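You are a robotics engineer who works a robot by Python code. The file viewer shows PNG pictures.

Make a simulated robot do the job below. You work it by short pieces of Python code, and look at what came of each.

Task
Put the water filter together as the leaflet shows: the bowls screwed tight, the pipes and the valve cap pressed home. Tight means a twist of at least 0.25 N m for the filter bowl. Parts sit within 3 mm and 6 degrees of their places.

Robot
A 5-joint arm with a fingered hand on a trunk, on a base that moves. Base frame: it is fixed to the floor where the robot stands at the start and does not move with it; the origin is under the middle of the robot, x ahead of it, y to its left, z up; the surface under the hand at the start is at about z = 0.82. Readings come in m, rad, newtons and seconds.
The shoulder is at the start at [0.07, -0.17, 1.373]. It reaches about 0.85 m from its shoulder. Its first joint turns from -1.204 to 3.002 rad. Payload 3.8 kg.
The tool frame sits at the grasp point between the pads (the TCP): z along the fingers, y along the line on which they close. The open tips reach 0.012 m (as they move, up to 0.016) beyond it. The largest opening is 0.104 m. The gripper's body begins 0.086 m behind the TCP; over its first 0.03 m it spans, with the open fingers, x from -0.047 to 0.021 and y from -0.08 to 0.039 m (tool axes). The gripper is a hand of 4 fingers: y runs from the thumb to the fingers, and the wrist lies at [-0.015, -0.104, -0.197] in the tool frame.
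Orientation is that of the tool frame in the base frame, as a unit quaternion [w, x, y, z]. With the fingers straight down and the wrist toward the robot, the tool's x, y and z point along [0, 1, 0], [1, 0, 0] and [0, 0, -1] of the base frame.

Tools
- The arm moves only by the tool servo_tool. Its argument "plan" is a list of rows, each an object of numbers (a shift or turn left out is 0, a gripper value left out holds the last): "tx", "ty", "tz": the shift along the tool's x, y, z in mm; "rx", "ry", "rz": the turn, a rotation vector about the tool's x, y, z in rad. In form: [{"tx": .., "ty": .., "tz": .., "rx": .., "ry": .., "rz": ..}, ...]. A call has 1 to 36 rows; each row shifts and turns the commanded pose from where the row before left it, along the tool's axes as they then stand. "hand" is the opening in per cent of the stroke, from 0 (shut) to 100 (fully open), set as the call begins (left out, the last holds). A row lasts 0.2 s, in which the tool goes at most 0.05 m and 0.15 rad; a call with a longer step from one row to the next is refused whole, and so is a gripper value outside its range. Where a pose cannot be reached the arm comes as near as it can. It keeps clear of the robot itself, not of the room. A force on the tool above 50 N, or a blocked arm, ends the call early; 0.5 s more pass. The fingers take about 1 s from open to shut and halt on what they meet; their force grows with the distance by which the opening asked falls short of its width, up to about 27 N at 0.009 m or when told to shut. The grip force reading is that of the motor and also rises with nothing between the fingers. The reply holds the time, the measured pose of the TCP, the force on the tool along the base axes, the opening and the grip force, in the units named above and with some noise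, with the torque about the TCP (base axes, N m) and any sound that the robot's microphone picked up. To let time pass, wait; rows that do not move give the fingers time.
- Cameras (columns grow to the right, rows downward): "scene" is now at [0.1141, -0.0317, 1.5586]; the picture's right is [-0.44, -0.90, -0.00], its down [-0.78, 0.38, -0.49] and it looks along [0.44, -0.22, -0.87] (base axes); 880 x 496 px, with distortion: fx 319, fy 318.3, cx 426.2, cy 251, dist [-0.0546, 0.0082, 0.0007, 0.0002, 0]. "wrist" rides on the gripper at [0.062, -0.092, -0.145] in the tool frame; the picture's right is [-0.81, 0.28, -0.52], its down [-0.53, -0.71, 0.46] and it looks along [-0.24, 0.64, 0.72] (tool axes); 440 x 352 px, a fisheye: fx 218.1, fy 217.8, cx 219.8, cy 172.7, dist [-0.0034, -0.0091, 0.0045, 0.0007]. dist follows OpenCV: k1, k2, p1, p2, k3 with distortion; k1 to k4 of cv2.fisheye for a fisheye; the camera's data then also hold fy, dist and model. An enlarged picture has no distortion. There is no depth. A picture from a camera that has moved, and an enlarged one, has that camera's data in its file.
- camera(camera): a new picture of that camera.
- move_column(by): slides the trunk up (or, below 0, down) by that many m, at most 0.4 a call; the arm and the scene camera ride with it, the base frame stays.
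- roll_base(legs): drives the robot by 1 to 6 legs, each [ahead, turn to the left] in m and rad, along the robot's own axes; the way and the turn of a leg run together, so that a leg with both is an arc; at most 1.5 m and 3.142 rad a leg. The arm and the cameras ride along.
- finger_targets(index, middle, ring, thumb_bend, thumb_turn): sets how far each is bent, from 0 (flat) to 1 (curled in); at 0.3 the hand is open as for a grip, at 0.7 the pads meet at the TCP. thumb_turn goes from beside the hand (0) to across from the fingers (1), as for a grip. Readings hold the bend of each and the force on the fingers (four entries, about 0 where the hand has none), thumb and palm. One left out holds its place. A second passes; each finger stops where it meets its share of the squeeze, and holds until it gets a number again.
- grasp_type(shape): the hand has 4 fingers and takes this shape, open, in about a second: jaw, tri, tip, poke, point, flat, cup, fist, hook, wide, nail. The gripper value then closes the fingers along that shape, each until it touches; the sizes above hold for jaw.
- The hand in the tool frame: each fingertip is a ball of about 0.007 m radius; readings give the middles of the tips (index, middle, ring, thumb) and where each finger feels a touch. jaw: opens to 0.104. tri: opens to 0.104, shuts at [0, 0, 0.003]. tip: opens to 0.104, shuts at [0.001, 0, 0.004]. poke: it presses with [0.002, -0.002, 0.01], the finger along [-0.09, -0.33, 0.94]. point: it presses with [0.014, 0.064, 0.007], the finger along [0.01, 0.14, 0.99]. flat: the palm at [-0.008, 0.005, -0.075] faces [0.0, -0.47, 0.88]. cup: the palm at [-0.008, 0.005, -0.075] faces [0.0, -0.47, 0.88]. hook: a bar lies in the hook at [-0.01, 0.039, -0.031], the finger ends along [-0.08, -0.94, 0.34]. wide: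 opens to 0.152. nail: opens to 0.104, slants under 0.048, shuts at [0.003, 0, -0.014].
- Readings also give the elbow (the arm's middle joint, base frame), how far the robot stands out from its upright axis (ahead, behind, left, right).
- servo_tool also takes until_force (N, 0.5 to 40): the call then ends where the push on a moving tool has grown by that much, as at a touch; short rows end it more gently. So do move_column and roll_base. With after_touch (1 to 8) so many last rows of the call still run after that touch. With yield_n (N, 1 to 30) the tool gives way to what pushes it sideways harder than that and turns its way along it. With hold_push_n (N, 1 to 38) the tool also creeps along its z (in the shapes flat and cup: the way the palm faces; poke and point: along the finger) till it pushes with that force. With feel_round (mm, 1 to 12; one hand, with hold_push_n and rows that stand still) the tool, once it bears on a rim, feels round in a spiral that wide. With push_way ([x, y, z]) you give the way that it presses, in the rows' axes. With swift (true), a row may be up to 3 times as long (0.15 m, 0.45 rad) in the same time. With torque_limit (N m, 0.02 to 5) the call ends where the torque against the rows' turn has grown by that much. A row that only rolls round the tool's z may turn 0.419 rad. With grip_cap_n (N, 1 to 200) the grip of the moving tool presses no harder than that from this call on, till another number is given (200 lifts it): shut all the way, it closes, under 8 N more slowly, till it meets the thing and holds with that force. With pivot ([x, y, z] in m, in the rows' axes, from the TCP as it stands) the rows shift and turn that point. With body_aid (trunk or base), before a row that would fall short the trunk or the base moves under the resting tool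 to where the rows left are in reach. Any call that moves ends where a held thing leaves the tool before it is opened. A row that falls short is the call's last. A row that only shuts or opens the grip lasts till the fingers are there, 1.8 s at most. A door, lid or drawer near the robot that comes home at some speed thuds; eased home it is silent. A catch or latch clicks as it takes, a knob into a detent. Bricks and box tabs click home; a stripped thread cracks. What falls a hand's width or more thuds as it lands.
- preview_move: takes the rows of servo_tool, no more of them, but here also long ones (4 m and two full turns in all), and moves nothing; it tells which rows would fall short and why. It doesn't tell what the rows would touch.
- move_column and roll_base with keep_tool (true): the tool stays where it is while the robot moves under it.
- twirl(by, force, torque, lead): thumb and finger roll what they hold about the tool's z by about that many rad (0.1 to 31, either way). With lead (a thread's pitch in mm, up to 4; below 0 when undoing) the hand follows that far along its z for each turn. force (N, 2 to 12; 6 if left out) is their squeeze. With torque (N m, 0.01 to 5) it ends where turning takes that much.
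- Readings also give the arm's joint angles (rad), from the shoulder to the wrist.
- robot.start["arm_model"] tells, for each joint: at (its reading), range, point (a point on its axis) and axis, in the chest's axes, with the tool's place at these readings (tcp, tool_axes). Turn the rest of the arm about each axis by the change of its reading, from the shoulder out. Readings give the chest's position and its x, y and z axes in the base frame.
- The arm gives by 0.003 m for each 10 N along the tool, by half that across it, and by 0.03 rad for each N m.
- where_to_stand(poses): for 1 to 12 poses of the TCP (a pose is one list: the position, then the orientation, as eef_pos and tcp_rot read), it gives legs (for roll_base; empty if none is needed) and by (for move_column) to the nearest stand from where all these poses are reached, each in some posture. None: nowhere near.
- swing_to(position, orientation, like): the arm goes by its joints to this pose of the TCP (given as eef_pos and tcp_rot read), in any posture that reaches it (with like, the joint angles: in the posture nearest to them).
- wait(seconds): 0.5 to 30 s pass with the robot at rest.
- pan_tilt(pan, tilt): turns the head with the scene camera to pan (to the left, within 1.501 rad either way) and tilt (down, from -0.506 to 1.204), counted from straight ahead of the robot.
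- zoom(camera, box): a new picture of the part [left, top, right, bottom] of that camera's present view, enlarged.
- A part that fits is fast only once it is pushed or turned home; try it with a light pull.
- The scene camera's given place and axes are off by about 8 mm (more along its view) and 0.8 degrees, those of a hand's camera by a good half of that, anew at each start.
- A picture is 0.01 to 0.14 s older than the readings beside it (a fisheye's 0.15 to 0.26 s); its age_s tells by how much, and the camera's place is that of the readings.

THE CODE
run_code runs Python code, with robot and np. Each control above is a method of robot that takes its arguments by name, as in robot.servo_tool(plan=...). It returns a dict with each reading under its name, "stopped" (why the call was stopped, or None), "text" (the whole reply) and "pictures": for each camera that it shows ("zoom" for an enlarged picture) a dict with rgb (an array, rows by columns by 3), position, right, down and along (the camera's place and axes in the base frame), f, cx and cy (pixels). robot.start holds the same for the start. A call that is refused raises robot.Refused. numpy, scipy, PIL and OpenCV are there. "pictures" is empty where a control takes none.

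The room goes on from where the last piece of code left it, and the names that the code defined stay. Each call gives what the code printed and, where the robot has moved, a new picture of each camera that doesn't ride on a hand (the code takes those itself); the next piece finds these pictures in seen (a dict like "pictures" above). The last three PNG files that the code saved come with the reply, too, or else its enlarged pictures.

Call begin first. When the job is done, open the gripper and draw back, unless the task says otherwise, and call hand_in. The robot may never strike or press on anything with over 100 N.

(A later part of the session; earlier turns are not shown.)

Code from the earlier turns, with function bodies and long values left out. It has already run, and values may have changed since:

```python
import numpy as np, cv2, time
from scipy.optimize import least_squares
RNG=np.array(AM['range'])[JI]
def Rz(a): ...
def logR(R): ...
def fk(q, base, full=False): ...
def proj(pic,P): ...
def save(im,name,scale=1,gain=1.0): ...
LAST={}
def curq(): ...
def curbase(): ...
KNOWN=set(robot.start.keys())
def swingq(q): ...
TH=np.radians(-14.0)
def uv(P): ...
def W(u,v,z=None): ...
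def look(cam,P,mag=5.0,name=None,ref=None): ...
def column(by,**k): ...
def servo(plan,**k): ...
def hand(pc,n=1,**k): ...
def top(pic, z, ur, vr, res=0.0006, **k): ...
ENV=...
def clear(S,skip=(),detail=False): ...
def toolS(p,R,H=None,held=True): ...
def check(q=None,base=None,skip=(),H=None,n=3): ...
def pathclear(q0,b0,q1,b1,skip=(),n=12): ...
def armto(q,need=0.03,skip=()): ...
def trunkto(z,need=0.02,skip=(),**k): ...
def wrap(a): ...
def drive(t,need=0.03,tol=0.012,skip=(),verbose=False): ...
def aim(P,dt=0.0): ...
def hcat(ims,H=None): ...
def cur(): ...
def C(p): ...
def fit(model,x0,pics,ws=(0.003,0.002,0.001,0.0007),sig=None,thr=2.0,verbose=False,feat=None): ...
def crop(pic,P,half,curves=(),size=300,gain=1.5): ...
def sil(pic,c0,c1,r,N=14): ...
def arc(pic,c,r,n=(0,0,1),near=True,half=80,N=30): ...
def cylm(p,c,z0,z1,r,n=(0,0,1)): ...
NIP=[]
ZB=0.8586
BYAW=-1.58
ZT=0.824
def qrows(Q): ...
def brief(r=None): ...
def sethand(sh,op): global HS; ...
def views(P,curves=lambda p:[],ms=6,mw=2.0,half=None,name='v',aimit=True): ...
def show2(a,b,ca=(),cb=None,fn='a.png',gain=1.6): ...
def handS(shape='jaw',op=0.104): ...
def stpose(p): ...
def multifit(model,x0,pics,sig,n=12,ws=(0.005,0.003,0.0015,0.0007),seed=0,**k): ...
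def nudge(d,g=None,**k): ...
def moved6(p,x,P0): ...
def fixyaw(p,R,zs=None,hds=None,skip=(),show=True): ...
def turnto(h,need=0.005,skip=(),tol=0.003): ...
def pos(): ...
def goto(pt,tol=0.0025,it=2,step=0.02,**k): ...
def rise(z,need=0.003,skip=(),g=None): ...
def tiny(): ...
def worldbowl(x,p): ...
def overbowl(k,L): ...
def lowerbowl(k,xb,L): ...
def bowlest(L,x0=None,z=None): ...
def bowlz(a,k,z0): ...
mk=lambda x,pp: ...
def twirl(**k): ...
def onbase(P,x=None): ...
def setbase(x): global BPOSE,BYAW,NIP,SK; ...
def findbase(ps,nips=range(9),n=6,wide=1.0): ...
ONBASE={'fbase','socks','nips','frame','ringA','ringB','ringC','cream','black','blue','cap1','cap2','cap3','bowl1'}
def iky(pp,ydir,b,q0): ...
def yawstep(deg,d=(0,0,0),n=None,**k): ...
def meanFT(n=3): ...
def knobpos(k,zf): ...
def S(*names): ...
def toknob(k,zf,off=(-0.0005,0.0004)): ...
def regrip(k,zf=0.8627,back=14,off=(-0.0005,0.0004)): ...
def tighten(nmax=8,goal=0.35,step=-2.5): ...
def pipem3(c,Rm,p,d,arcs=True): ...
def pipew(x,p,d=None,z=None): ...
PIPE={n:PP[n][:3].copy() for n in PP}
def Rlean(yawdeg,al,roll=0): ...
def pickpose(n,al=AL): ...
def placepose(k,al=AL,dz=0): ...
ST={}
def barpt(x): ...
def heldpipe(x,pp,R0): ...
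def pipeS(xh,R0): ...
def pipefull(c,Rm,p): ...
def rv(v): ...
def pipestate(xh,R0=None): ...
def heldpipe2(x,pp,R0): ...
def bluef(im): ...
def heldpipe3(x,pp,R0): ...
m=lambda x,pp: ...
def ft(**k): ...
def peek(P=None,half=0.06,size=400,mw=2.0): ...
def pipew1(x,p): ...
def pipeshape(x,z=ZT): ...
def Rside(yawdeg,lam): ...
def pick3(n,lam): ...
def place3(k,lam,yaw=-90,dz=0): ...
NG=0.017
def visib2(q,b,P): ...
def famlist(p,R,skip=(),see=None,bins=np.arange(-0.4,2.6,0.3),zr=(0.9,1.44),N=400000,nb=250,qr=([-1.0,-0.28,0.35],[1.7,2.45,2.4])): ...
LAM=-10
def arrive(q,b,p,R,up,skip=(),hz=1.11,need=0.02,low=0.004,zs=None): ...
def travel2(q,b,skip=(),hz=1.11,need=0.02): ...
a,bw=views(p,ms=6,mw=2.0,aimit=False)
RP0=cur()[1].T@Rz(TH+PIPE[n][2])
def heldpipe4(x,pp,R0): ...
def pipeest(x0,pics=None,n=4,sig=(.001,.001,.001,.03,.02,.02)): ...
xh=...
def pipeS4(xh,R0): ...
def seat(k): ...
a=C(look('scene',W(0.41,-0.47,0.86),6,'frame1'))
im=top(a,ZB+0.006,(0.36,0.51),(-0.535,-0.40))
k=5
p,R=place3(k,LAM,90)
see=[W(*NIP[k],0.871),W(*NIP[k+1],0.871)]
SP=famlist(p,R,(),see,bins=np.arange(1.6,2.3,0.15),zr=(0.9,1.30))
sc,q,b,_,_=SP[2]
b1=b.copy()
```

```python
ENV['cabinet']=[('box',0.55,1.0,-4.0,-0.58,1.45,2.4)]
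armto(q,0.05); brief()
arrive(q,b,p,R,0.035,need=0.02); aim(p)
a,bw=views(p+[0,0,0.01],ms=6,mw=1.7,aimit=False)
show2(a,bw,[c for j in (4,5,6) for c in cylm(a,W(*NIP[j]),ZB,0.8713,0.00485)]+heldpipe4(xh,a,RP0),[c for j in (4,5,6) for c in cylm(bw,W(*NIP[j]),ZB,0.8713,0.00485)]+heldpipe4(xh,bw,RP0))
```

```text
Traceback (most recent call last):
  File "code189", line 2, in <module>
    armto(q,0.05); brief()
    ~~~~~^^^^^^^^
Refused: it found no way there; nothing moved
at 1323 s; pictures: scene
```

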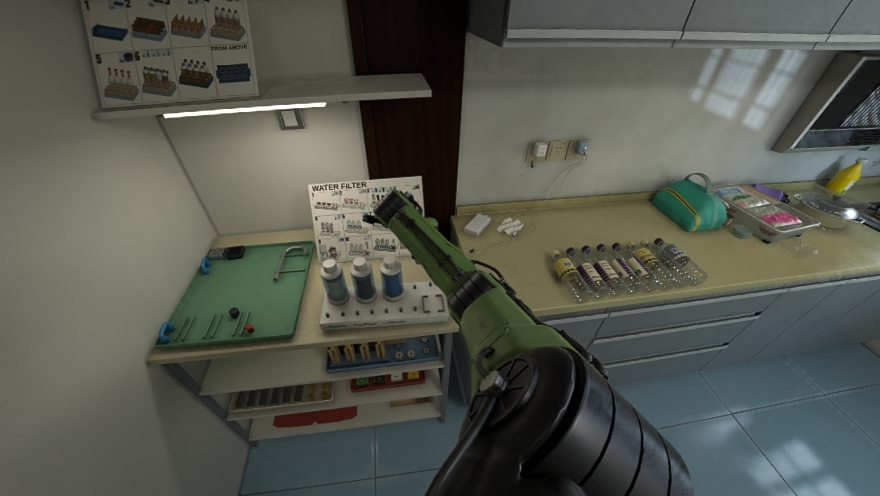

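```python
def armto(q,need=0.03,skip=()):
    m=pathclear(curq(),curbase(),q,curbase(),skip)
    if m[0]<need: raise RuntimeError('arm path too close %s'%(m,))
    q0=curq(); q=np.array(q,float); nn=int(np.ceil(np.abs(q-q0).max()/0.9))
    for i in range(1,nn+1): r=swingq(q0+(q-q0)*i/nn)
    return r
armto(q,0.05); brief(); tiny()
```

```text
Traceback (most recent call last):
  File "code190", line 7, in <module>
    armto(q,0.05); brief(); tiny()
    ~~~~~^^^^^^^^
  File "code190", line 5, in armto
    for i in range(1,nn+1): r=swingq(q0+(q-q0)*i/nn)
                              ~~~~~~^^^^^^^^^^^^^^^^
Refused: it found no way there; nothing moved
at 1325 s; pictures: scene
```

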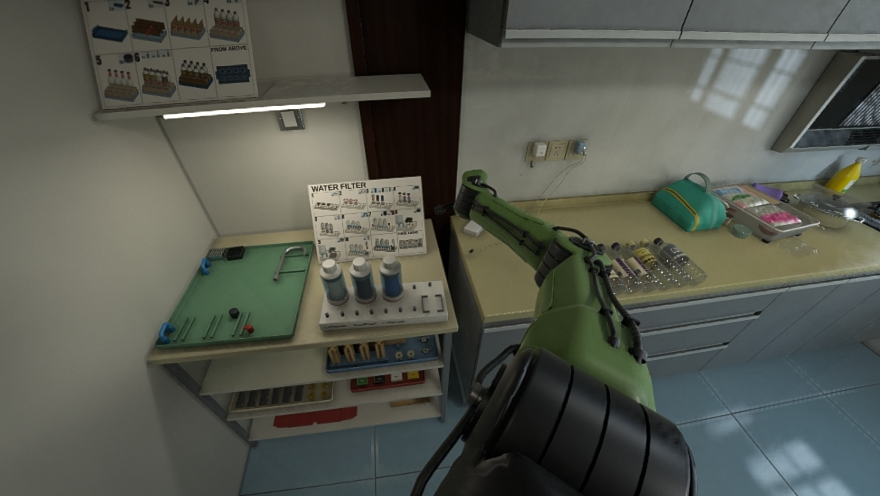

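```python
brief(); q0=curq()
Q=[q0+(q-q0)*t for t in np.linspace(0,1,25)]
rows=qrows(Q); print(len(rows))
r=robot.preview_move(plan=rows[:36]); print(r['text'][:1500])
tiny()
```

```text
stop: None | uvz [ 0.5268 -0.6151  1.1738] zT [ 0.482 -0.319 -0.816] yaw -8.0 F [0.7, 0.0, -0.7] T [0.01, -0.01, -0.01] op 0.0527 g 10.6 ff [5.0, 4.8, 0.0, 0.1, 9.3] q [ 0.12  1.18  1.1  -0.8   1.11] u -0.367 v -0.410 hd 48.8 z 1.439
    touch [[0.0055, 0.0318, 0.0049], [-0.006, 0.0284, 0.0039], None, [0.0, -0.0304, 0.002]]
24
every row is in reach
fingertips at the last pose, as now bent (base frame): [[0.287, -0.443, 1.197], [0.303, -0.45, 1.201], [0.296, -0.487, 1.271], [0.277, -0.513, 1.2]]
at 1325 s; pictures: scene, a.png
```

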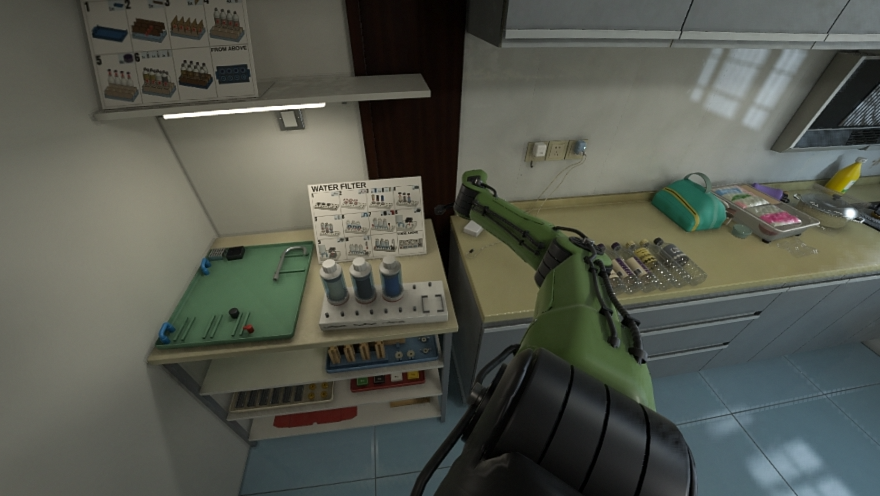

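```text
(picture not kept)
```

```python
def armrows(q,need=0.03,skip=(),parts=None,verbose=True):
    m=pathclear(curq(),curbase(),q,curbase(),skip)
    if m[0]<need: raise RuntimeError('arm path too close %s'%(m,))
    q=np.array(q,float); parts=parts or int(np.ceil(np.abs(q-curq()).max()/0.55))
    for i in range(parts,0,-1):
        q0=curq(); q1=q0+(q-q0)/i; nn=int(np.ceil(np.abs(q1-q0).max()/0.07))+1
        servo(qrows([q0+(q1-q0)*t for t in np.linspace(0,1,nn)])+[{}],until_force=None) if False else servo(qrows([q0+(q1-q0)*t for t in np.linspace(0,1,nn)])+[{}])
        if verbose: print(curq().round(2),q1.round(2),'trunk %.3f'%curbase()[3],LAST['stopped'])
        if LAST['stopped'] or np.abs(curq()-q1).max()>0.25: raise RuntimeError('arm left the path')
armrows(q,0.05); brief(); tiny()
```

```text
[-0.19  1.46  1.1  -0.27  1.21] [-0.19  1.47  1.1  -0.27  1.21] trunk 1.439 None
[-0.5   1.76  1.09  0.27  1.32] [-0.5   1.75  1.09  0.26  1.31] trunk 1.436 None
[-0.82  2.05  1.09  0.78  1.41] [-0.81  2.04  1.09  0.79  1.41] trunk 1.438 None
stop: None | uvz [ 0.3928 -0.3964  1.1996] zT [ 0.178 -0.014 -0.984] yaw 87.8 F [-0.1, 0.0, 0.1] T [-0.02, 0.02, 0.01] op 0.0525 g 9.8 ff [6.4, 5.4, 0.0, 0.0, 9.6] q [-0.82  2.05  1.09  0.78  1.41] u -0.368 v -0.409 hd 48.8 z 1.438
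    touch [[0.006, 0.031, 0.0052], [-0.0056, 0.03, 0.0039], None, [0.0003, -0.0295, 0.0033]]
at 1332 s; pictures: scene, a.png
```

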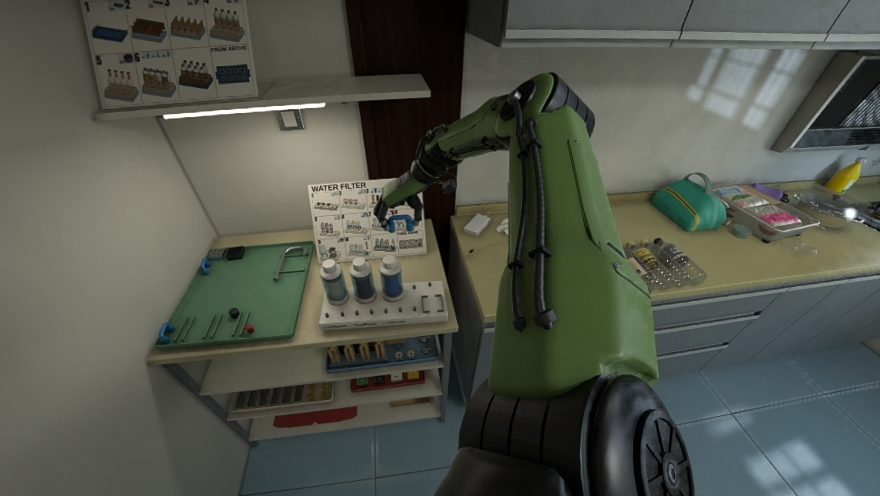

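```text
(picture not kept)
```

```python
def settle(p,R,up,zs,skip=(),low=0.004):
    g=R.T@[0,0,1.]
    for i in range(2):
        q1,b1=fixyaw(p,R,zs=zs,skip=skip,show=(i==1))
        if abs(wrap(b1[2]-curbase()[2]))>0.004: turnto(b1[2],skip=skip,need=low)
    goto(np.r_[p[:2],p[2]+curbase()[3]-b1[3]],g=g,tol=0.0015,skip=skip,need=low)
    trunkto(curbase()[3]+p[2]+up-cur()[0][2],need=low,skip=skip); brief()
settle(p,R,0.032,b[3]); aim(p)
def nipm(pp,ks): return [c for j in ks for c in cylm(pp,W(*NIP[j]),ZB,0.8713,0.00485)]
a,bw=views(p+[0,0,0.01],ms=6,mw=1.7,aimit=False)
show2(a,bw,nipm(a,(4,5,6))+heldpipe4(xh,a,RP0),nipm(bw,(4,5,6))+heldpipe4(xh,bw,RP0))
```

```text
fixyaw [-0.82  2.04  1.08  0.8   1.41] u -0.368 v -0.409 hd 49.0 z 1.115 err 0.0000 {'hand': [('nips', -0.0138), ('fbase', -0.0007)], 'arm': [('bowl2', 0.1084), ('cap1', 0.1247)], 'body': [('table', 0.4058)]}
stop: None | uvz [ 0.3906 -0.3981  0.9124] zT [ 0.173 -0.006 -0.985] yaw 87.6 F [-0.6, 0.0, -0.8] T [-0.01, 0.01, 0.0] op 0.0526 g 10.3 ff [6.6, 5.5, 0.0, 0.0, 9.4] q [-0.81  2.04  1.09  0.79  1.41] u -0.368 v -0.410 hd 48.8 z 1.149
    touch [[0.0055, 0.031, 0.0049], [-0.0061, 0.0302, 0.0034], None, [0.0016, -0.0296, 0.0023]]
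at 1337 s; pictures: scene, a.png
```

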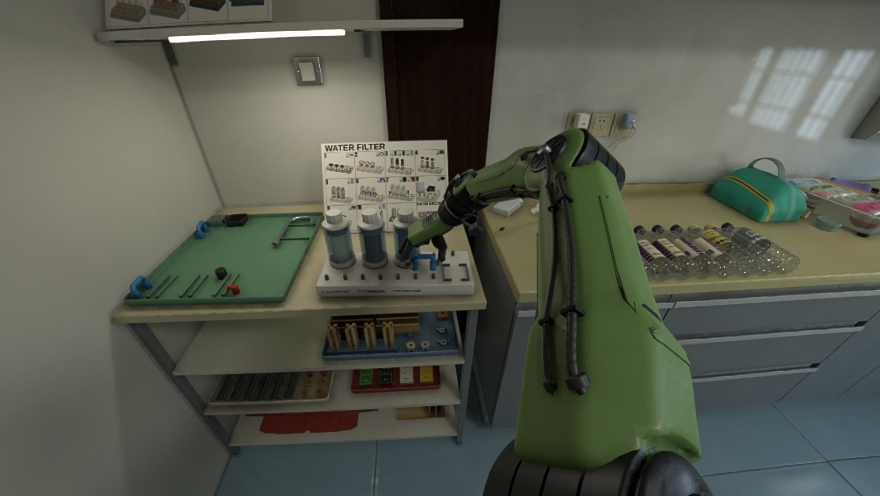

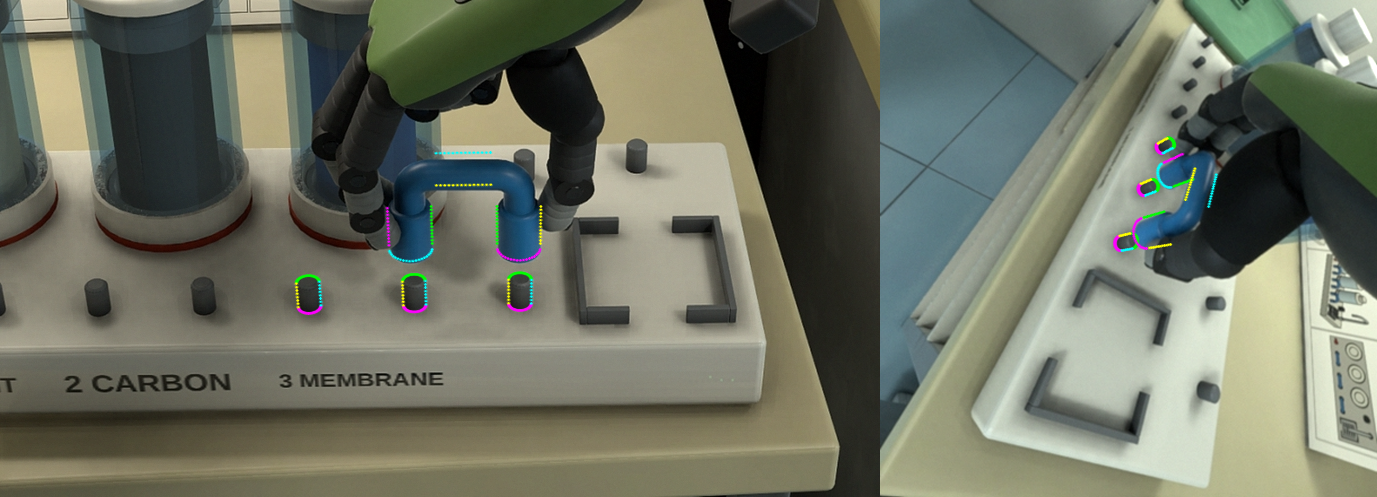

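```python
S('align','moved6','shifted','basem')
tiny()
```

```text
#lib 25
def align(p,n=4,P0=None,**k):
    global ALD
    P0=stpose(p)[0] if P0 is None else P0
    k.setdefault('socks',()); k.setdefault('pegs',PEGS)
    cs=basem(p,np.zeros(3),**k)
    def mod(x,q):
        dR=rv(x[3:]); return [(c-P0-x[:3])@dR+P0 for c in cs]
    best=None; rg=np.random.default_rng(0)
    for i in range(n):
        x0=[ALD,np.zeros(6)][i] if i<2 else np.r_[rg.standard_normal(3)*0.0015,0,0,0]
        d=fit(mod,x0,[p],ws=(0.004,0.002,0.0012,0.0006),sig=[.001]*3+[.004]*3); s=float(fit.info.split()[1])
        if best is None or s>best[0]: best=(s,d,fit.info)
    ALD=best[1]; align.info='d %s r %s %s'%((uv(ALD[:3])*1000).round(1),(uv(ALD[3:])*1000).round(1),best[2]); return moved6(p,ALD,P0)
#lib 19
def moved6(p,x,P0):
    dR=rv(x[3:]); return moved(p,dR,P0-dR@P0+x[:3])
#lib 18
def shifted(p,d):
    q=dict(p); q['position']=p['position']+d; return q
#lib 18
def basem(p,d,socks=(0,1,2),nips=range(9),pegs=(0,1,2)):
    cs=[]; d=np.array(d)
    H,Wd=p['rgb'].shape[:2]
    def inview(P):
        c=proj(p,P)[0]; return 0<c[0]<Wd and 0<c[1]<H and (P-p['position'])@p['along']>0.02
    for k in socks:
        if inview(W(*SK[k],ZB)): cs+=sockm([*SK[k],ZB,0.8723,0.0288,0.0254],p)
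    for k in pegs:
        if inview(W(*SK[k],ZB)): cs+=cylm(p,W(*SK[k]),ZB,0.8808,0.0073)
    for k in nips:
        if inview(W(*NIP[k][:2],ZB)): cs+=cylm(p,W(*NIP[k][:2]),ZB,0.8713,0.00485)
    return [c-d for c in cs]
at 1337 s; pictures: a.png
```

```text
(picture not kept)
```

```python
open('/workdir/lib40.py','w').write('''
def regist(p,ks,sig=(.0015,.0015,.0015,.006,.006,.006),n=5,x0=None):
    P0=stpose(p)[0]; H_,W_=p['rgb'].shape[:2]
    ks=[k for k in ks if 8<proj(p,W(*NIP[k],ZB))[0][0]<W_-8 and 8<proj(p,W(*NIP[k],ZB))[0][1]<H_-8]
    cs=nipm(p,ks); mod=lambda x,q:[(c-P0-x[:3])@rv(x[3:])+P0 for c in cs]
    x=multifit(mod,np.zeros(6) if x0 is None else x0,[p],np.array(sig),n=n,ws=(0.004,0.002,0.001,0.0006))
    regist.x=x; print('  reg',p['cam'],ks,(uv(x[:3])*1e3).round(1),(uv(x[3:])*1e3).round(1),fit.info); return moved6(p,x,P0)
def Rpipe(x): return Rz(TH+x[3])@rv([x[4],x[5],0])
def wpipe(x,p):
    """x: middle between the feet (u,v,z), yaw, roll about the long axis, pitch"""
    c=W(*x[:3]); Rm=Rpipe(x); e,nn=Rm[:,0],Rm[:,2]; o=[]
    for s in (1,-1):
        f=c+s*0.0225*e; o+=[arc(p,f,0.009,nn,True,85,24)]
        L=sil(p,f+nn*0.002,f+nn*0.021,0.009,12)
        o+=[l if (l[0]-c)@e*s<0.0225 else l[:4] for l in L] if p['cam']=='scene' else L
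    return o+sil(p,c+nn*0.0398-e*0.011,c+nn*0.0398+e*0.011,0.0065,18)
def pipepose(k,x0,ks_s,ks_w,n=6,sig=(.001,.001,.001,.02,.05,.02),P=None):
    P=W(*x0[:3])+[0,0,0.012]
    a,bw=views(P,ms=6,mw=1.7,aimit=False)
    a=regist(a,ks_s,sig=(.0007,.0007,.0003,.0003,.0003,.0003),n=2); bw=regist(bw,ks_w)
    x=multifit(wpipe,x0,[a,bw],sig,n=n,ws=(0.003,0.0015,0.0006),feat=bluef); s=seat(k)
    print('pipe: off u %.1f v %.1f, foot over base %.1f mm, yaw %.1f roll %.1f pitch %.1f deg'%(*((x[:2]-s[:2])*1e3),(x[2]-ZB)*1e3,np.degrees(x[3]-s[2]),*np.degrees(x[4:])),fit.info)
    pipepose.pics=(a,bw)
    return x,hcat([crop(pp,W(*x[:3])+[0,0,0.008],0.05,wpipe(x,pp)+nipm(pp,(k,k+1)),560,1.9) for pp in (a,bw)])
''')
exec(open('/workdir/lib40.py').read())
x0=np.r_[seat(k)[:2],ZB+0.032,seat(k)[2],-0.1,0]
xp,im=pipepose(k,x0,range(2,9),(4,5,6,7,8,2,3),n=14,sig=(.0015,.0015,.0015,.02,.12,.02)); save(im,'a.png')
```

```text
reg scene [2, 3, 4, 5, 6, 7, 8] [ 0.7  0.4 -0.2] [0.2 0.1 0.4] inl 0.95 med 0.06mm
  reg wrist [4, 5, 6, 7, 8, 2, 3] [-0.6 -0.3 -0.1] [-1.1  3.7 -2.1] inl 0.83 med 0.17mm
pipe: off u -2.2 v 0.5, foot over base 31.4 mm, yaw -1.3 roll -3.0 pitch 0.2 deg inl 0.75 med 0.13mm
at 1337 s; pictures: a.png
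```

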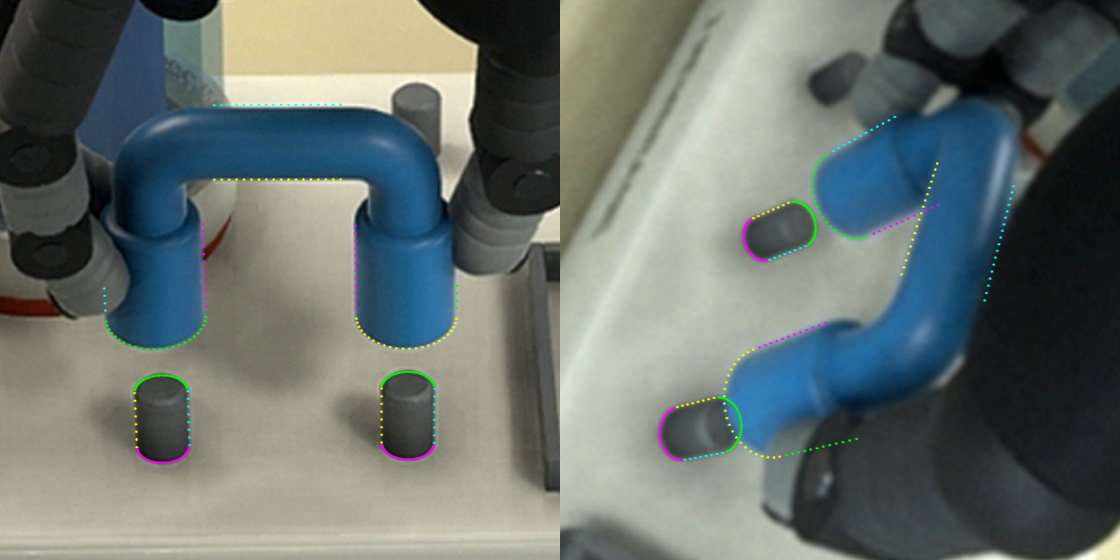

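```python
def blue2(im):
    a=np.sqrt(im+4)*16; return np.stack([(a[...,2]-a[...,0])*1.2,a.mean(-1)*0.6],-1)
def report(x,k):
    s=seat(k); print('pipe: off u %.1f v %.1f, foot over base %.1f mm, yaw %.1f roll %.1f pitch %.1f deg'%(*((x[:2]-s[:2])*1e3),(x[2]-ZB)*1e3,np.degrees(x[3]-s[2]),*np.degrees(x[4:])),fit.info)
a,bw=pipepose.pics
for f in (None,blue2):
    x=multifit(wpipe,xp,[a,bw],(.0007,.0007,.0007,.02,.05,.02),n=6,ws=(0.002,0.001,0.0006),feat=f); report(x,k)
save(hcat([crop(pp,W(*x[:3])+[0,0,0.008],0.05,wpipe(x,pp)+nipm(pp,(k,k+1)),560,1.9) for pp in (a,bw)]),'a.png'); xp=x
```

```text
pipe: off u -1.1 v 0.8, foot over base 31.1 mm, yaw -1.3 roll -4.7 pitch -0.2 deg inl 0.66 med 0.18mm
pipe: off u -0.9 v 0.8, foot over base 30.8 mm, yaw -1.2 roll -3.3 pitch -0.1 deg inl 0.63 med 0.19mm
at 1337 s; pictures: a.png
```

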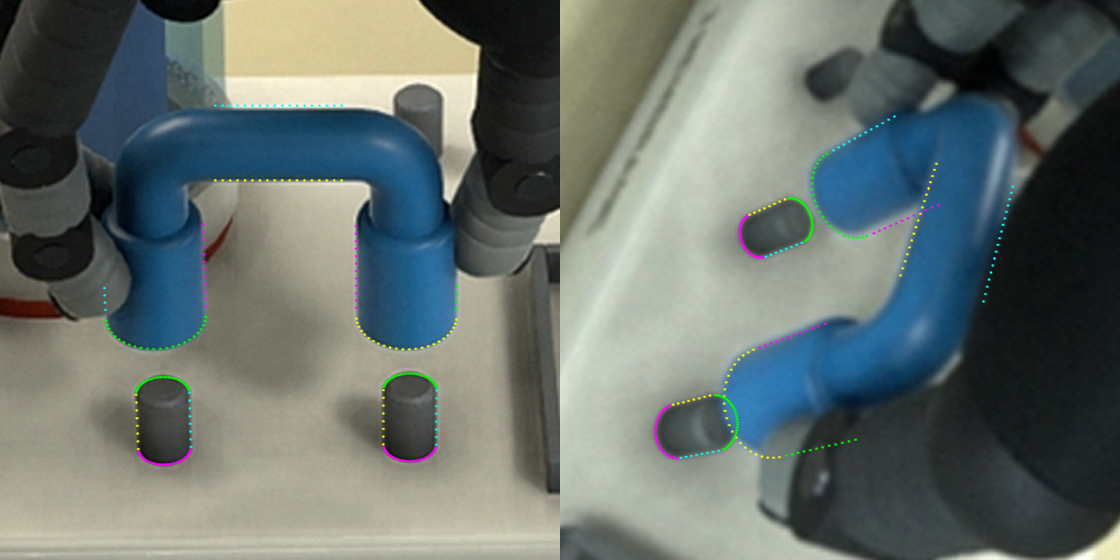

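```python
PD2=np.array([0.009,0.0062,0.0398])
def wpipe(x,p,d=None):
    rs,rt,hb=PD2 if d is None else d
    c=W(*x[:3]); Rm=Rpipe(x); e,nn=Rm[:,0],Rm[:,2]; o=[]
    for s in (1,-1):
        f=c+s*0.0225*e; o+=[arc(p,f,rs,nn,True,85,24)]
        L=sil(p,f+nn*0.002,f+nn*0.021,rs,12)
        o+=[l if (l[0]-c)@e*s<0.0225 else l[:4] for l in L] if p['cam']=='scene' else ([l if (l[0]-c)@e*s<0.0225 or s>0 else l[:2] for l in L])
    B_=sil(p,c+nn*hb-e*0.010,c+nn*hb+e*0.010,rt,18)
    if p['cam']=='wrist': B_=[min(B_,key=lambda l:l[0]@nn)]+[max(B_,key=lambda l:l[0]@nn)[-6:]]
    return o+B_
x=multifit(lambda x,pp:wpipe(x[:6],pp,[x[6],x[7],0.0398]),np.r_[xp,0.009,0.0062],[a,bw],(.0007,.0007,.0007,.02,.04,.02,.0002,.0002),n=6,ws=(0.002,0.001,0.0006)); report(x[:6],k); print(x[6:]*1000)
PD2=np.array([x[6],x[7],0.0398]); xp=x[:6]
save(hcat([crop(pp,W(*x[:3])+[0,0,0.008],0.05,wpipe(xp,pp)+nipm(pp,(k,k+1)),560,1.9) for pp in (a,bw)]),'a.png')
```

```text
pipe: off u -1.7 v 0.8, foot over base 30.9 mm, yaw -1.4 roll -3.2 pitch 0.1 deg inl 0.83 med 0.08mm
[8.614  6.2219]
at 1337 s; pictures: a.png
```

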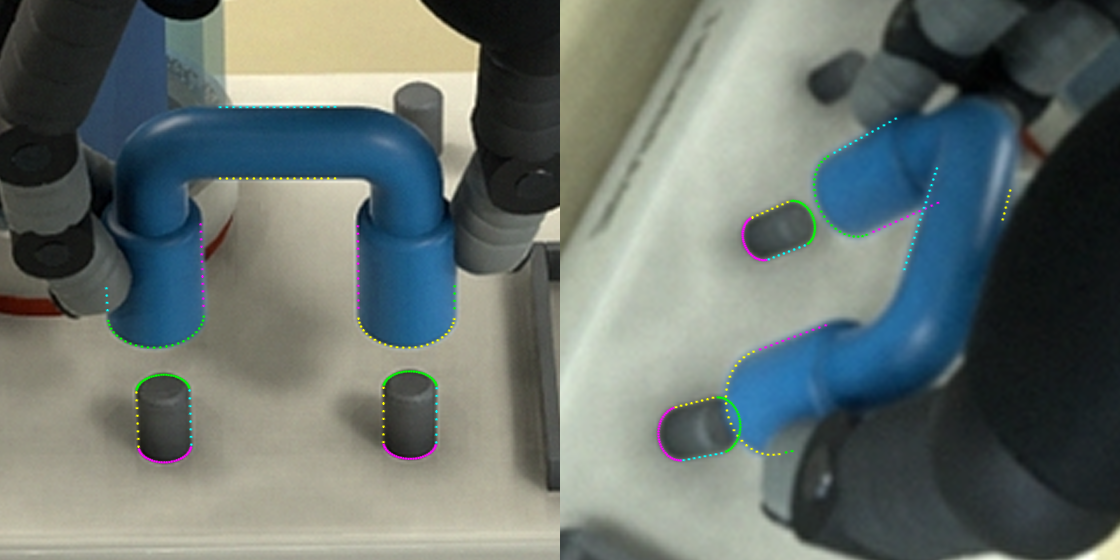

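```python
open('/workdir/lib41.py','w').write('''
def correct(dR,dp,piv,skip=('nips','fbase','frame'),need=0.002,maxtr=0.05,go=True):
    """turn the held thing by dR about piv (world) and shift it by dp: arm, trunk and, if need be, a turn of the base"""
    q0=curq(); b0=curbase(); P,R=fk(q0,b0); Pt=P+(dR-np.eye(3))@(cur()[0]-piv)+dp; Rt=dR@R
    def f(x):
        b=b0.copy(); b[3]+=x[5]; b[2]+=x[6]; Pq,Rq=fk(x[:5],b)
        return np.r_[(Pq-Pt)*1000,logR(Rq@Rt.T)*100,(x[5]-dp[2])*3,x[6]*12]
    s=least_squares(f,np.r_[q0,dp[2],0],bounds=(np.r_[RNG[:,0]+0.01,-maxtr,-0.3],np.r_[RNG[:,1]-0.01,min(maxtr,1.486-b0[3]),0.3])); x=s.x
    if abs(x[6])<0.006:
        s=least_squares(lambda y:f(np.r_[y,0]),x[:6],bounds=(np.r_[RNG[:,0]+0.01,-maxtr],np.r_[RNG[:,1]-0.01,min(maxtr,1.486-b0[3])])); x=np.r_[s.x,0]
    b=b0.copy(); b[3]+=x[5]; b[2]+=x[6]; b2=b+np.r_[(cur()[0]-P)[:2],0,(cur()[0]-P)[2]]; c=check(x[:5],b2,skip,n=1)
    print('correct: dq',(x[:5]-q0).round(3),'trunk %.4f turn %.4f'%(x[5],x[6]),'res',s.fun[:6].round(2),c['hand'],c['arm'])
    if not go: return x
    assert min(c['hand'][0][1],c['arm'][0][1])>need
    if x[6]!=0: return x
    if x[5]>0.0003: column(x[5])
    nn=int(np.ceil(np.abs(x[:5]-q0).max()/0.03))+1
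    servo(qrows([q0+(x[:5]-q0)*t for t in np.linspace(0,1,nn)])+[{}])
    if x[5]<-0.0003: column(x[5],until_force=3)
    return x
def pipepose(k,x0,ks_s=range(9),ks_w=None,n=6,sig=(.001,.001,.001,.02,.04,.02)):
    P=W(*x0[:3])+[0,0,0.012]
    a,bw=views(P,ms=6,mw=1.7,aimit=False)
    a=regist(a,ks_s,sig=(.0007,.0007,.0003,.0003,.0003,.0003),n=2); bw=regist(bw,ks_w)
    x=multifit(wpipe,x0,[a,bw],sig,n=n,ws=(0.0025,0.0012,0.0006)); report(x,k)
    pipepose.pics=(a,bw)
    return x,hcat([crop(pp,W(*x[:3])+[0,0,0.008],0.05,wpipe(x,pp)+nipm(pp,(k,k+1)),500,1.9) for pp in (a,bw)])
def fixpipe(xp,k,h,**kw):
    s=seat(k); xt=np.r_[s[:2],ZB+h,s[2],0,0]
    x=correct(Rpipe(xt)@Rpipe(xp).T,W(*(xt[:3]-xp[:3])),W(*xp[:3]),**kw); return xt,x
''')
exec(open('/workdir/lib41.py').read())
xt,x=fixpipe(xp,k,0.018,go=False); tiny()
```

```text
correct: dq [ 0.012  0.039 -0.109  0.169  0.054] trunk -0.0500 turn 0.0000 res [-0.25 -0.01  0.07 -0.35 -0.36 -0.26] [('bowl2', 0.0072)] [('bowl2', 0.1159), ('cap1', 0.1333)]
at 1337 s; pictures: a.png
```

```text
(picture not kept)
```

```python
xt,x=fixpipe(xp,k,0.019,maxtr=0.06); brief(); aim(W(*xt[:3]))
KS=range(2,9); KW=(4,5,6,7,8)
xp,im=pipepose(k,xt,KS,KW); save(im,'a.png')
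```

```text
correct: dq [ 0.016  0.043 -0.121  0.188  0.06 ] trunk -0.0544 turn 0.0000 res [-0. -0.  0. -0. -0. -0.] [('bowl2', 0.0067)] [('bowl2', 0.1159), ('cap1', 0.1335)]
stop: None | uvz [ 0.3948 -0.3967  0.8987] zT [ 0.116  0.001 -0.993] yaw 89.0 F [0.2, -0.2, 0.2] T [-0.01, -0.04, 0.01] op 0.0526 g 9.9 ff [6.4, 5.6, 0.0, 0.0, 9.3] q [-0.8   2.09  0.97  0.98  1.48] u -0.369 v -0.410 hd 48.8 z 1.095
    touch [[0.0054, 0.031, 0.0048], [-0.0065, 0.03, 0.0045], None, [0.0007, -0.0304, 0.0034]]
  reg scene [2, 3, 4, 5, 6, 7, 8] [ 0.7  0.3 -0.2] [-0.3  1.3  0.3] inl 0.86 med 0.06mm
  reg wrist [4, 5, 6, 7, 8] [-0.7 -1.4  1.1] [1.1 2.5 0. ] inl 0.74 med 0.10mm
pipe: off u 0.6 v 0.1, foot over base 18.7 mm, yaw 1.0 roll -0.1 pitch 0.5 deg inl 0.85 med 0.11mm
at 1344 s; pictures: scene, a.png
```

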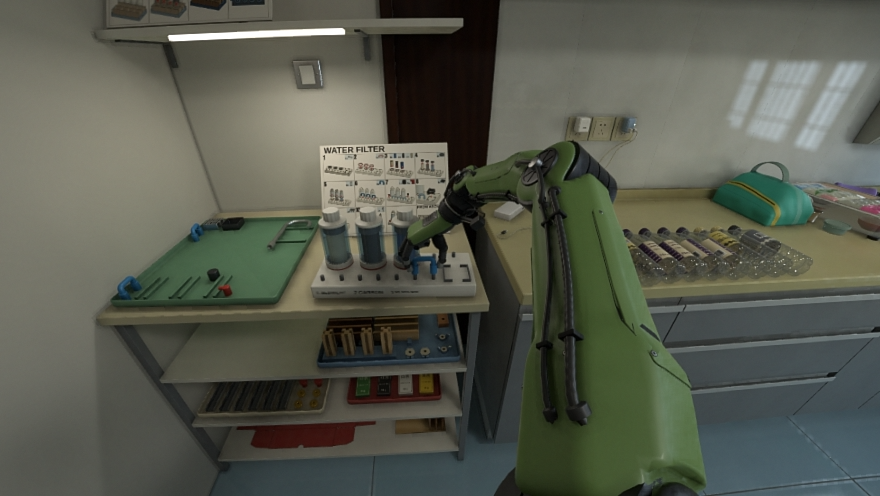

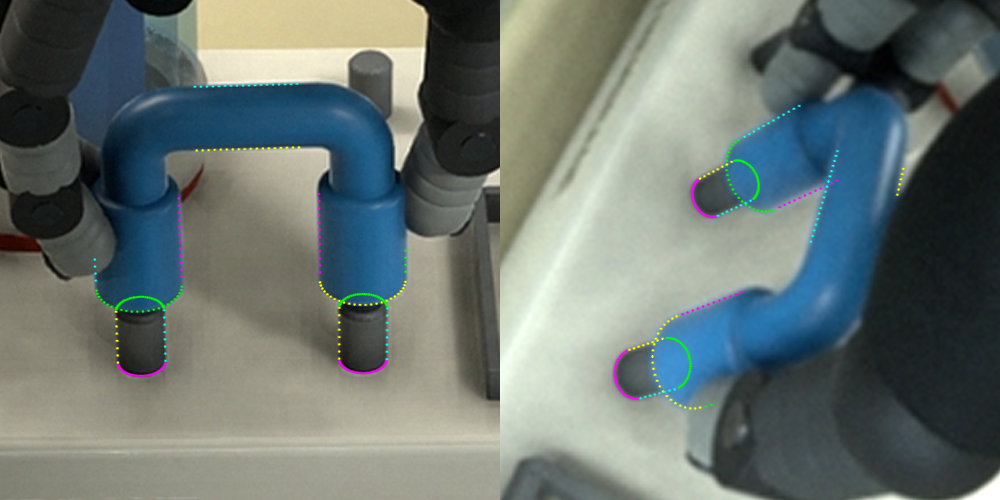

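```python
nudge([-0.0005,0,0]); z0=pos()[2]; t0=curbase()[3]
column(-0.016,until_force=4); brief(); print(meanFT(1))
xt=xp.copy(); xt[2]+=pos()[2]-z0
xp,im=pipepose(k,xt,KS,KW,sig=(.0007,.0007,.002,.02,.03,.02)); save(im,'a.png')
```

```text
stop: None | uvz [ 0.3933 -0.3981  0.8825] zT [ 0.121  0.    -0.993] yaw 89.5 F [-0.2, -0.2, -0.4] T [-0.04, 0.0, -0.01] op 0.053 g 10.4 ff [7.4, 6.3, 0.0, 0.0, 9.6] q [-0.8   2.09  0.97  0.98  1.47] u -0.368 v -0.410 hd 48.8 z 1.078
    touch [[0.004, 0.0311, 0.005], [-0.0057, 0.0306, 0.0043], None, [0.0001, -0.03, 0.0029]]
(array([-0.12, -0.22, -0.25]), array([-0.01, -0.01, -0.01]))
  reg scene [2, 3, 4, 5, 6, 7, 8] [0.7 0.3 0.1] [-1.3  3.6  0.7] inl 0.77 med 0.07mm
  reg wrist [4, 5, 6, 7, 8] [ 1.2  3.3 -2.6] [-23.1  -8.2 -31.9] inl 0.56 med 0.17mm
pipe: off u -1.3 v -0.1, foot over base 3.7 mm, yaw -2.7 roll 0.4 pitch 2.4 deg inl 0.69 med 0.17mm
at 1347 s; pictures: scene, a.png
```

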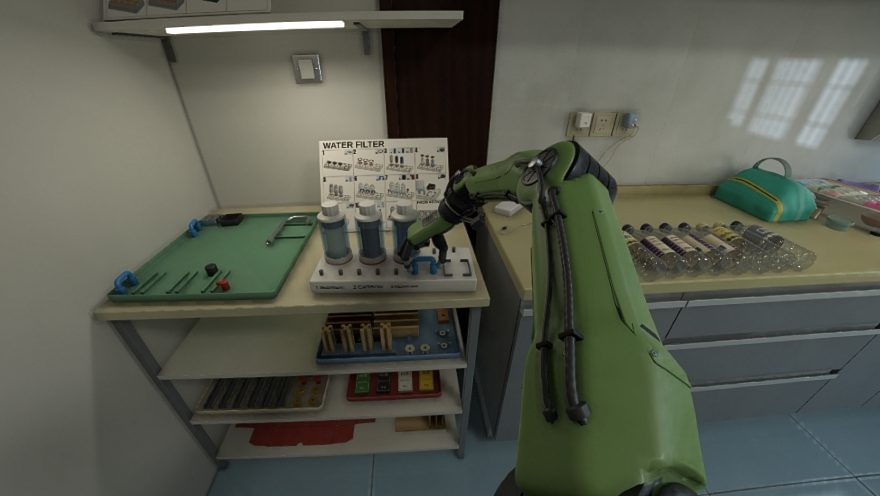

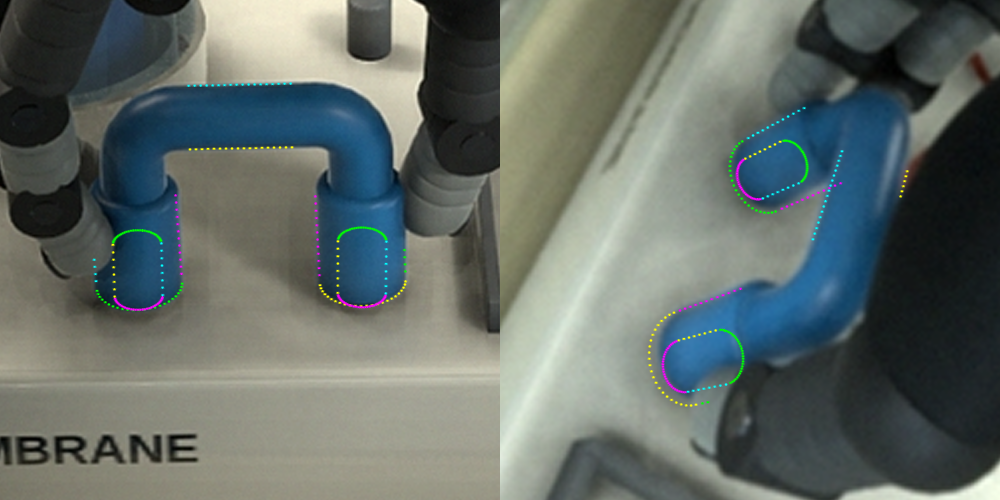

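```python
def extra(): return [l for l in LAST['text'].split('\n') if l.split(':')[0] not in KNOWN and not l.startswith(('mean force','joints allow'))]
servo([{}]*4,hand=0,grip_cap_n=20); brief()
zc=0
for i in range(9):
    column(-0.001,until_force=14); ex=extra(); st=LAST['stopped']; zc-=1
    F,T=meanFT(1); print(zc,pos()[2].round(4),F,LAST['opening'],[round(t[2],4) for t in LAST['touch'] if t],st,[e for e in ex if not e.startswith('touch')],[e for e in extra() if not e.startswith('touch')])
    if st or F[2]>14 or np.hypot(*F[:2])>5: break
a=C(look('scene',W(*seat(k)[:2],ZB+0.015),6)); save(crop(a,W(*seat(k)[:2],ZB+0.015),0.05,(),560,1.9),'a.png')
```

```text
stop: None | uvz [ 0.394  -0.3986  0.883 ] zT [ 0.121  0.    -0.993] yaw 89.5 F [0.39, -0.2, -0.08] T [-0.02, -0.02, 0.01] op 0.0495 g 20.2 ff [9.5, 9.3, 0.1, 0.0, 18.5] q [-0.8   2.09  0.97  0.98  1.47] u -0.368 v -0.410 hd 48.8 z 1.078
    touch [[0.006, 0.0313, 0.0063], [-0.0072, 0.0296, 0.0042], None, [0.0008, -0.0289, 0.0027]]
-1 0.8819 [ 1.39 -1.14  0.16] 0.049 [0.0043, 0.004, 0.0037] None [] []
-2 0.8824 [ 1.81 -1.14 -0.41] 0.049 [0.0037, 0.0035, 0.0037] None [] []
-3 0.8803 [ 1.21 -1.51 -0.38] 0.049 [0.004, 0.0044, 0.003] None [] []
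-4 0.8802 [ 1.34 -1.27  1.17] 0.049 [0.0041, 0.0041, 0.0026] None [] []
-5 0.88 [ 2.47 -1.88  2.36] 0.049 [0.0041, 0.0047, 0.003] None ['heard: snap'] []
-6 0.8798 [ 1.73 -2.88  4.48] 0.049 [0.0042, 0.0037, 0.003] None [] []
-7 0.8788 [ 2.17 -2.    6.36] 0.049 [0.0038, 0.0035, 0.0028] None [] []
-8 0.8786 [ 1.34 -2.87  7.68] 0.0489 [0.0038, 0.0036, 0.003] None [] []
-9 0.8784 [-0.64 -2.03  9.31] 0.0489 [0.0039, 0.0043, 0.0033] None [] []
at 1358 s; pictures: scene, a.png
```

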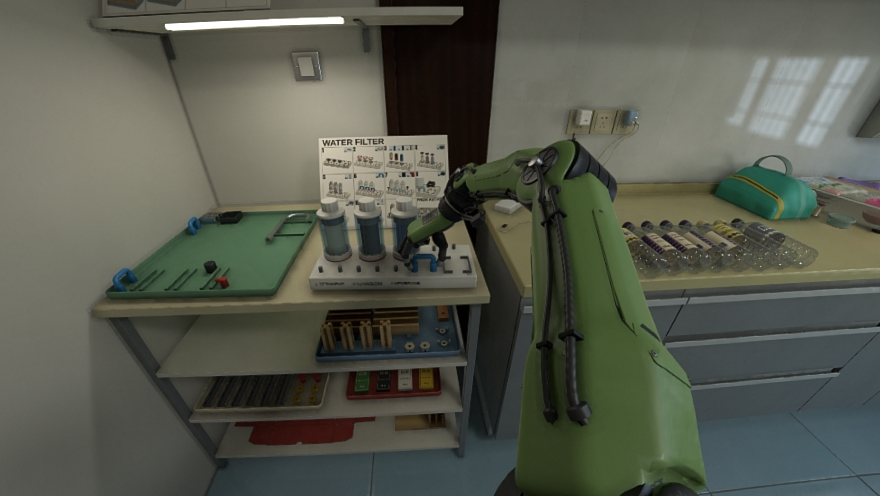

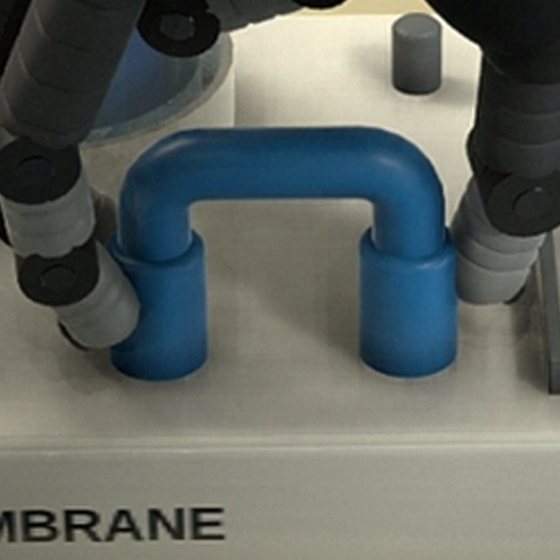

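```python
def heard(): return [l for l in LAST['text'].split('\n') if l.startswith('heard')]
column(0.004); print(meanFT(1),heard())
for i in range(4):
    column(0.0007); h=heard(); F,T=meanFT(1); print(pos()[2].round(4),F,h,heard())
    if F[2]<-1.3: break
a=C(look('scene',W(*seat(k)[:2],ZB+0.015),6)); im1=crop(a,W(*seat(k)[:2],ZB+0.015),0.05,wpipe(np.r_[seat(k)[:2],ZB,seat(k)[2],0,0],a),480,1.9)
column(-0.0035); print(meanFT(1),heard()); column(0.0015)
hand(64,5); brief(); HELD=np.zeros((0,4)); HS=handS('tri',0.066)
column(0.06,until_force=3); brief(); ENV['pipe2']=pipeshape(seat(k),ZB); ONBASE.add('pipe2')
a=C(look('scene',W(*seat(k)[:2],ZB+0.015),6)); x,m=findbase([a],nips=[2,3,4,7,8])
save(hcat([im1,crop(a,W(*seat(k)[:2],ZB+0.015),0.05,wpipe(np.r_[seat(k)[:2],ZB,seat(k)[2],0,0],a),480,1.9)]),'a.png')
```

```text
(array([ 2.73, -0.94,  4.38]), array([ 0.  , -0.07, -0.01])) []
0.879 [ 2.51 -1.69  3.77] [] []
0.8791 [ 2.55 -1.07  1.64] [] []
0.8793 [ 2.19 -1.46  0.15] [] []
0.8793 [ 1.97 -2.23 -0.05] [] []
(array([ 2.59, -1.68,  4.13]), array([-0.01, -0.03, -0.04])) []
stop: None | uvz [ 0.3943 -0.3983  0.8791] zT [ 0.116  0.004 -0.993] yaw 89.4 F [0.19, 0.02, 0.26] T [-0.03, -0.01, -0.02] op 0.0668 g 0.1 ff [0.0, 0.0, 0.0, 0.0, 0.1] q [-0.79  2.09  0.96  0.99  1.47] u -0.369 v -0.411 hd 48.8 z 1.072
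stop: None | uvz [ 0.3945 -0.3975  0.9384] zT [ 0.116  0.004 -0.993] yaw 89.4 F [0.3, -0.1, 0.8] T [0.0, -0.01, -0.02] op 0.0669 g 0.0 ff [0.0, 0.1, 0.1, 0.1, 0.0] q [-0.79  2.09  0.96  0.99  1.47] u -0.367 v -0.410 hd 48.8 z 1.132
base: du 0.2 dv -2.9 mm, yaw -0.54 deg inl 1.00 med 0.07mm
at 1371 s; pictures: scene, a.png
```

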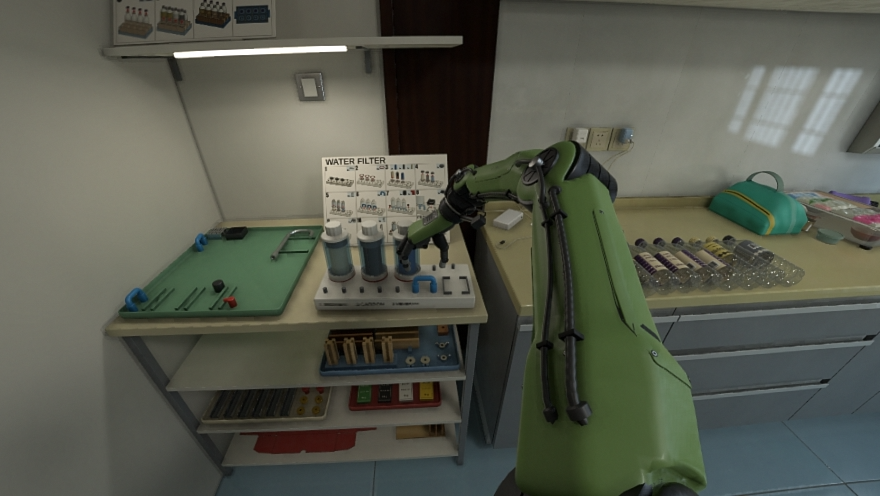

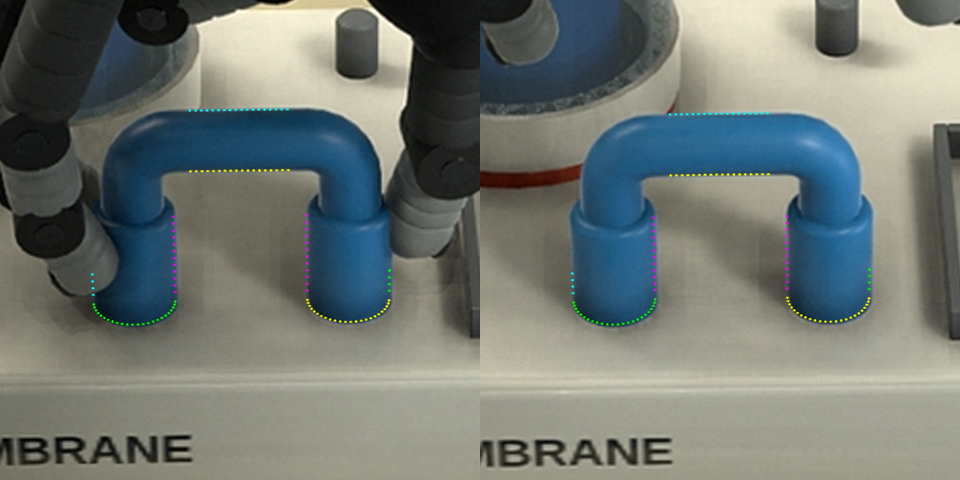

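```python
column(0.2)
AL=42; sethand('tri',0.028); H=HS
n='pipe3'; 
def pickpose(n,al=AL,zb=0.0045):
    x=PIPE[n]; bar=W(x[0],x[1],ZT+0.0398); R=Rlean(90+np.degrees(x[2]),al); return bar-R@[0,0,zb],R
for nn_ in ('pipe1','pipe3'):
    p,R=pickpose(nn_); print(nn_,clear(toolS(p,R,H),(nn_,'table'),3)); ST[nn_]=famlist(p,R,(nn_,),[p],bins=np.arange(0.9,2.1,0.2),zr=(0.95,1.3))
tiny()
```

```text
pipe1 [('wallL', 0.0147), ('drip', 0.0263), ('grate', 0.0353)]
0 sc 2.15 [-0.27  1.29  0.39  1.42  1.23] u 0.014 v 0.037 hd 88.4 z 1.139 ('spout', 0.0603) vis 0.061
1 sc 2.94 [-0.24  1.44  0.67  1.2   1.37] u 0.013 v -0.010 hd 84.6 z 1.064 ('spout', 0.0593) vis 0.063
2 sc 2.88 [-0.22  1.51  0.66  1.22  1.45] u 0.004 v -0.010 hd 83.9 z 1.017 ('spout', 0.0554) vis 0.065
pipe3 [('wallL', 0.0089), ('rails', 0.0119), ('trayrim', 0.031)]
0 sc 2.82 [-0.18  0.97  0.95  0.6   0.97] u -0.126 v -0.172 hd 96.4 z 1.282 ('valve', 0.0387) vis 0.038
1 sc 2.82 [-0.11  1.2   0.99  0.35  1.23] u -0.083 v -0.335 hd 107.8 z 1.160 ('valve', 0.0387) vis 0.041
2 sc 2.82 [-0.18  1.47  0.9   0.46  1.51] u -0.139 v -0.340 hd 107.4 z 1.036 ('valve', 0.0387) vis 0.051
3 sc 2.82 [-0.19  1.66  1.15  0.46  1.65] u -0.183 v -0.234 hd 93.0 z 0.954 ('valve', 0.0387) vis 0.058
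4 sc 1.68 [-0.16  1.7   1.79  0.13  1.64] u -0.108 v -0.107 hd 75.6 z 0.953 ('bowl1', -0.0187) vis 0.054
at 1376 s; pictures: scene, a.png
```

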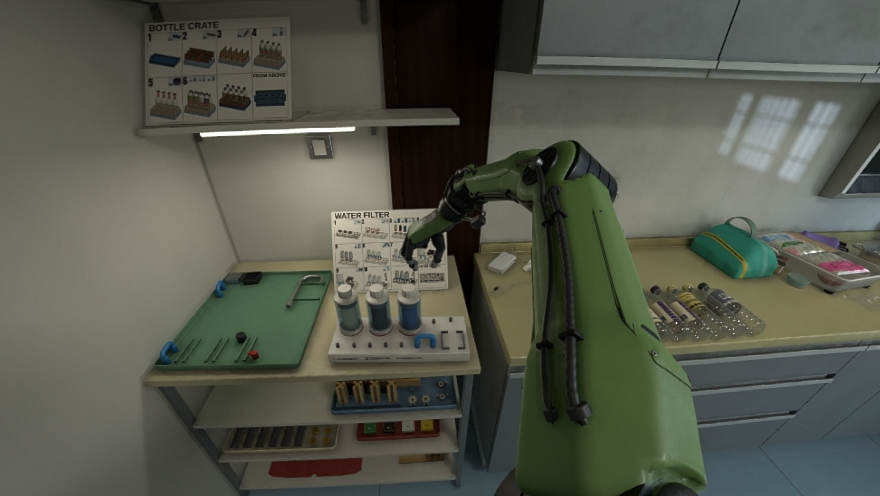

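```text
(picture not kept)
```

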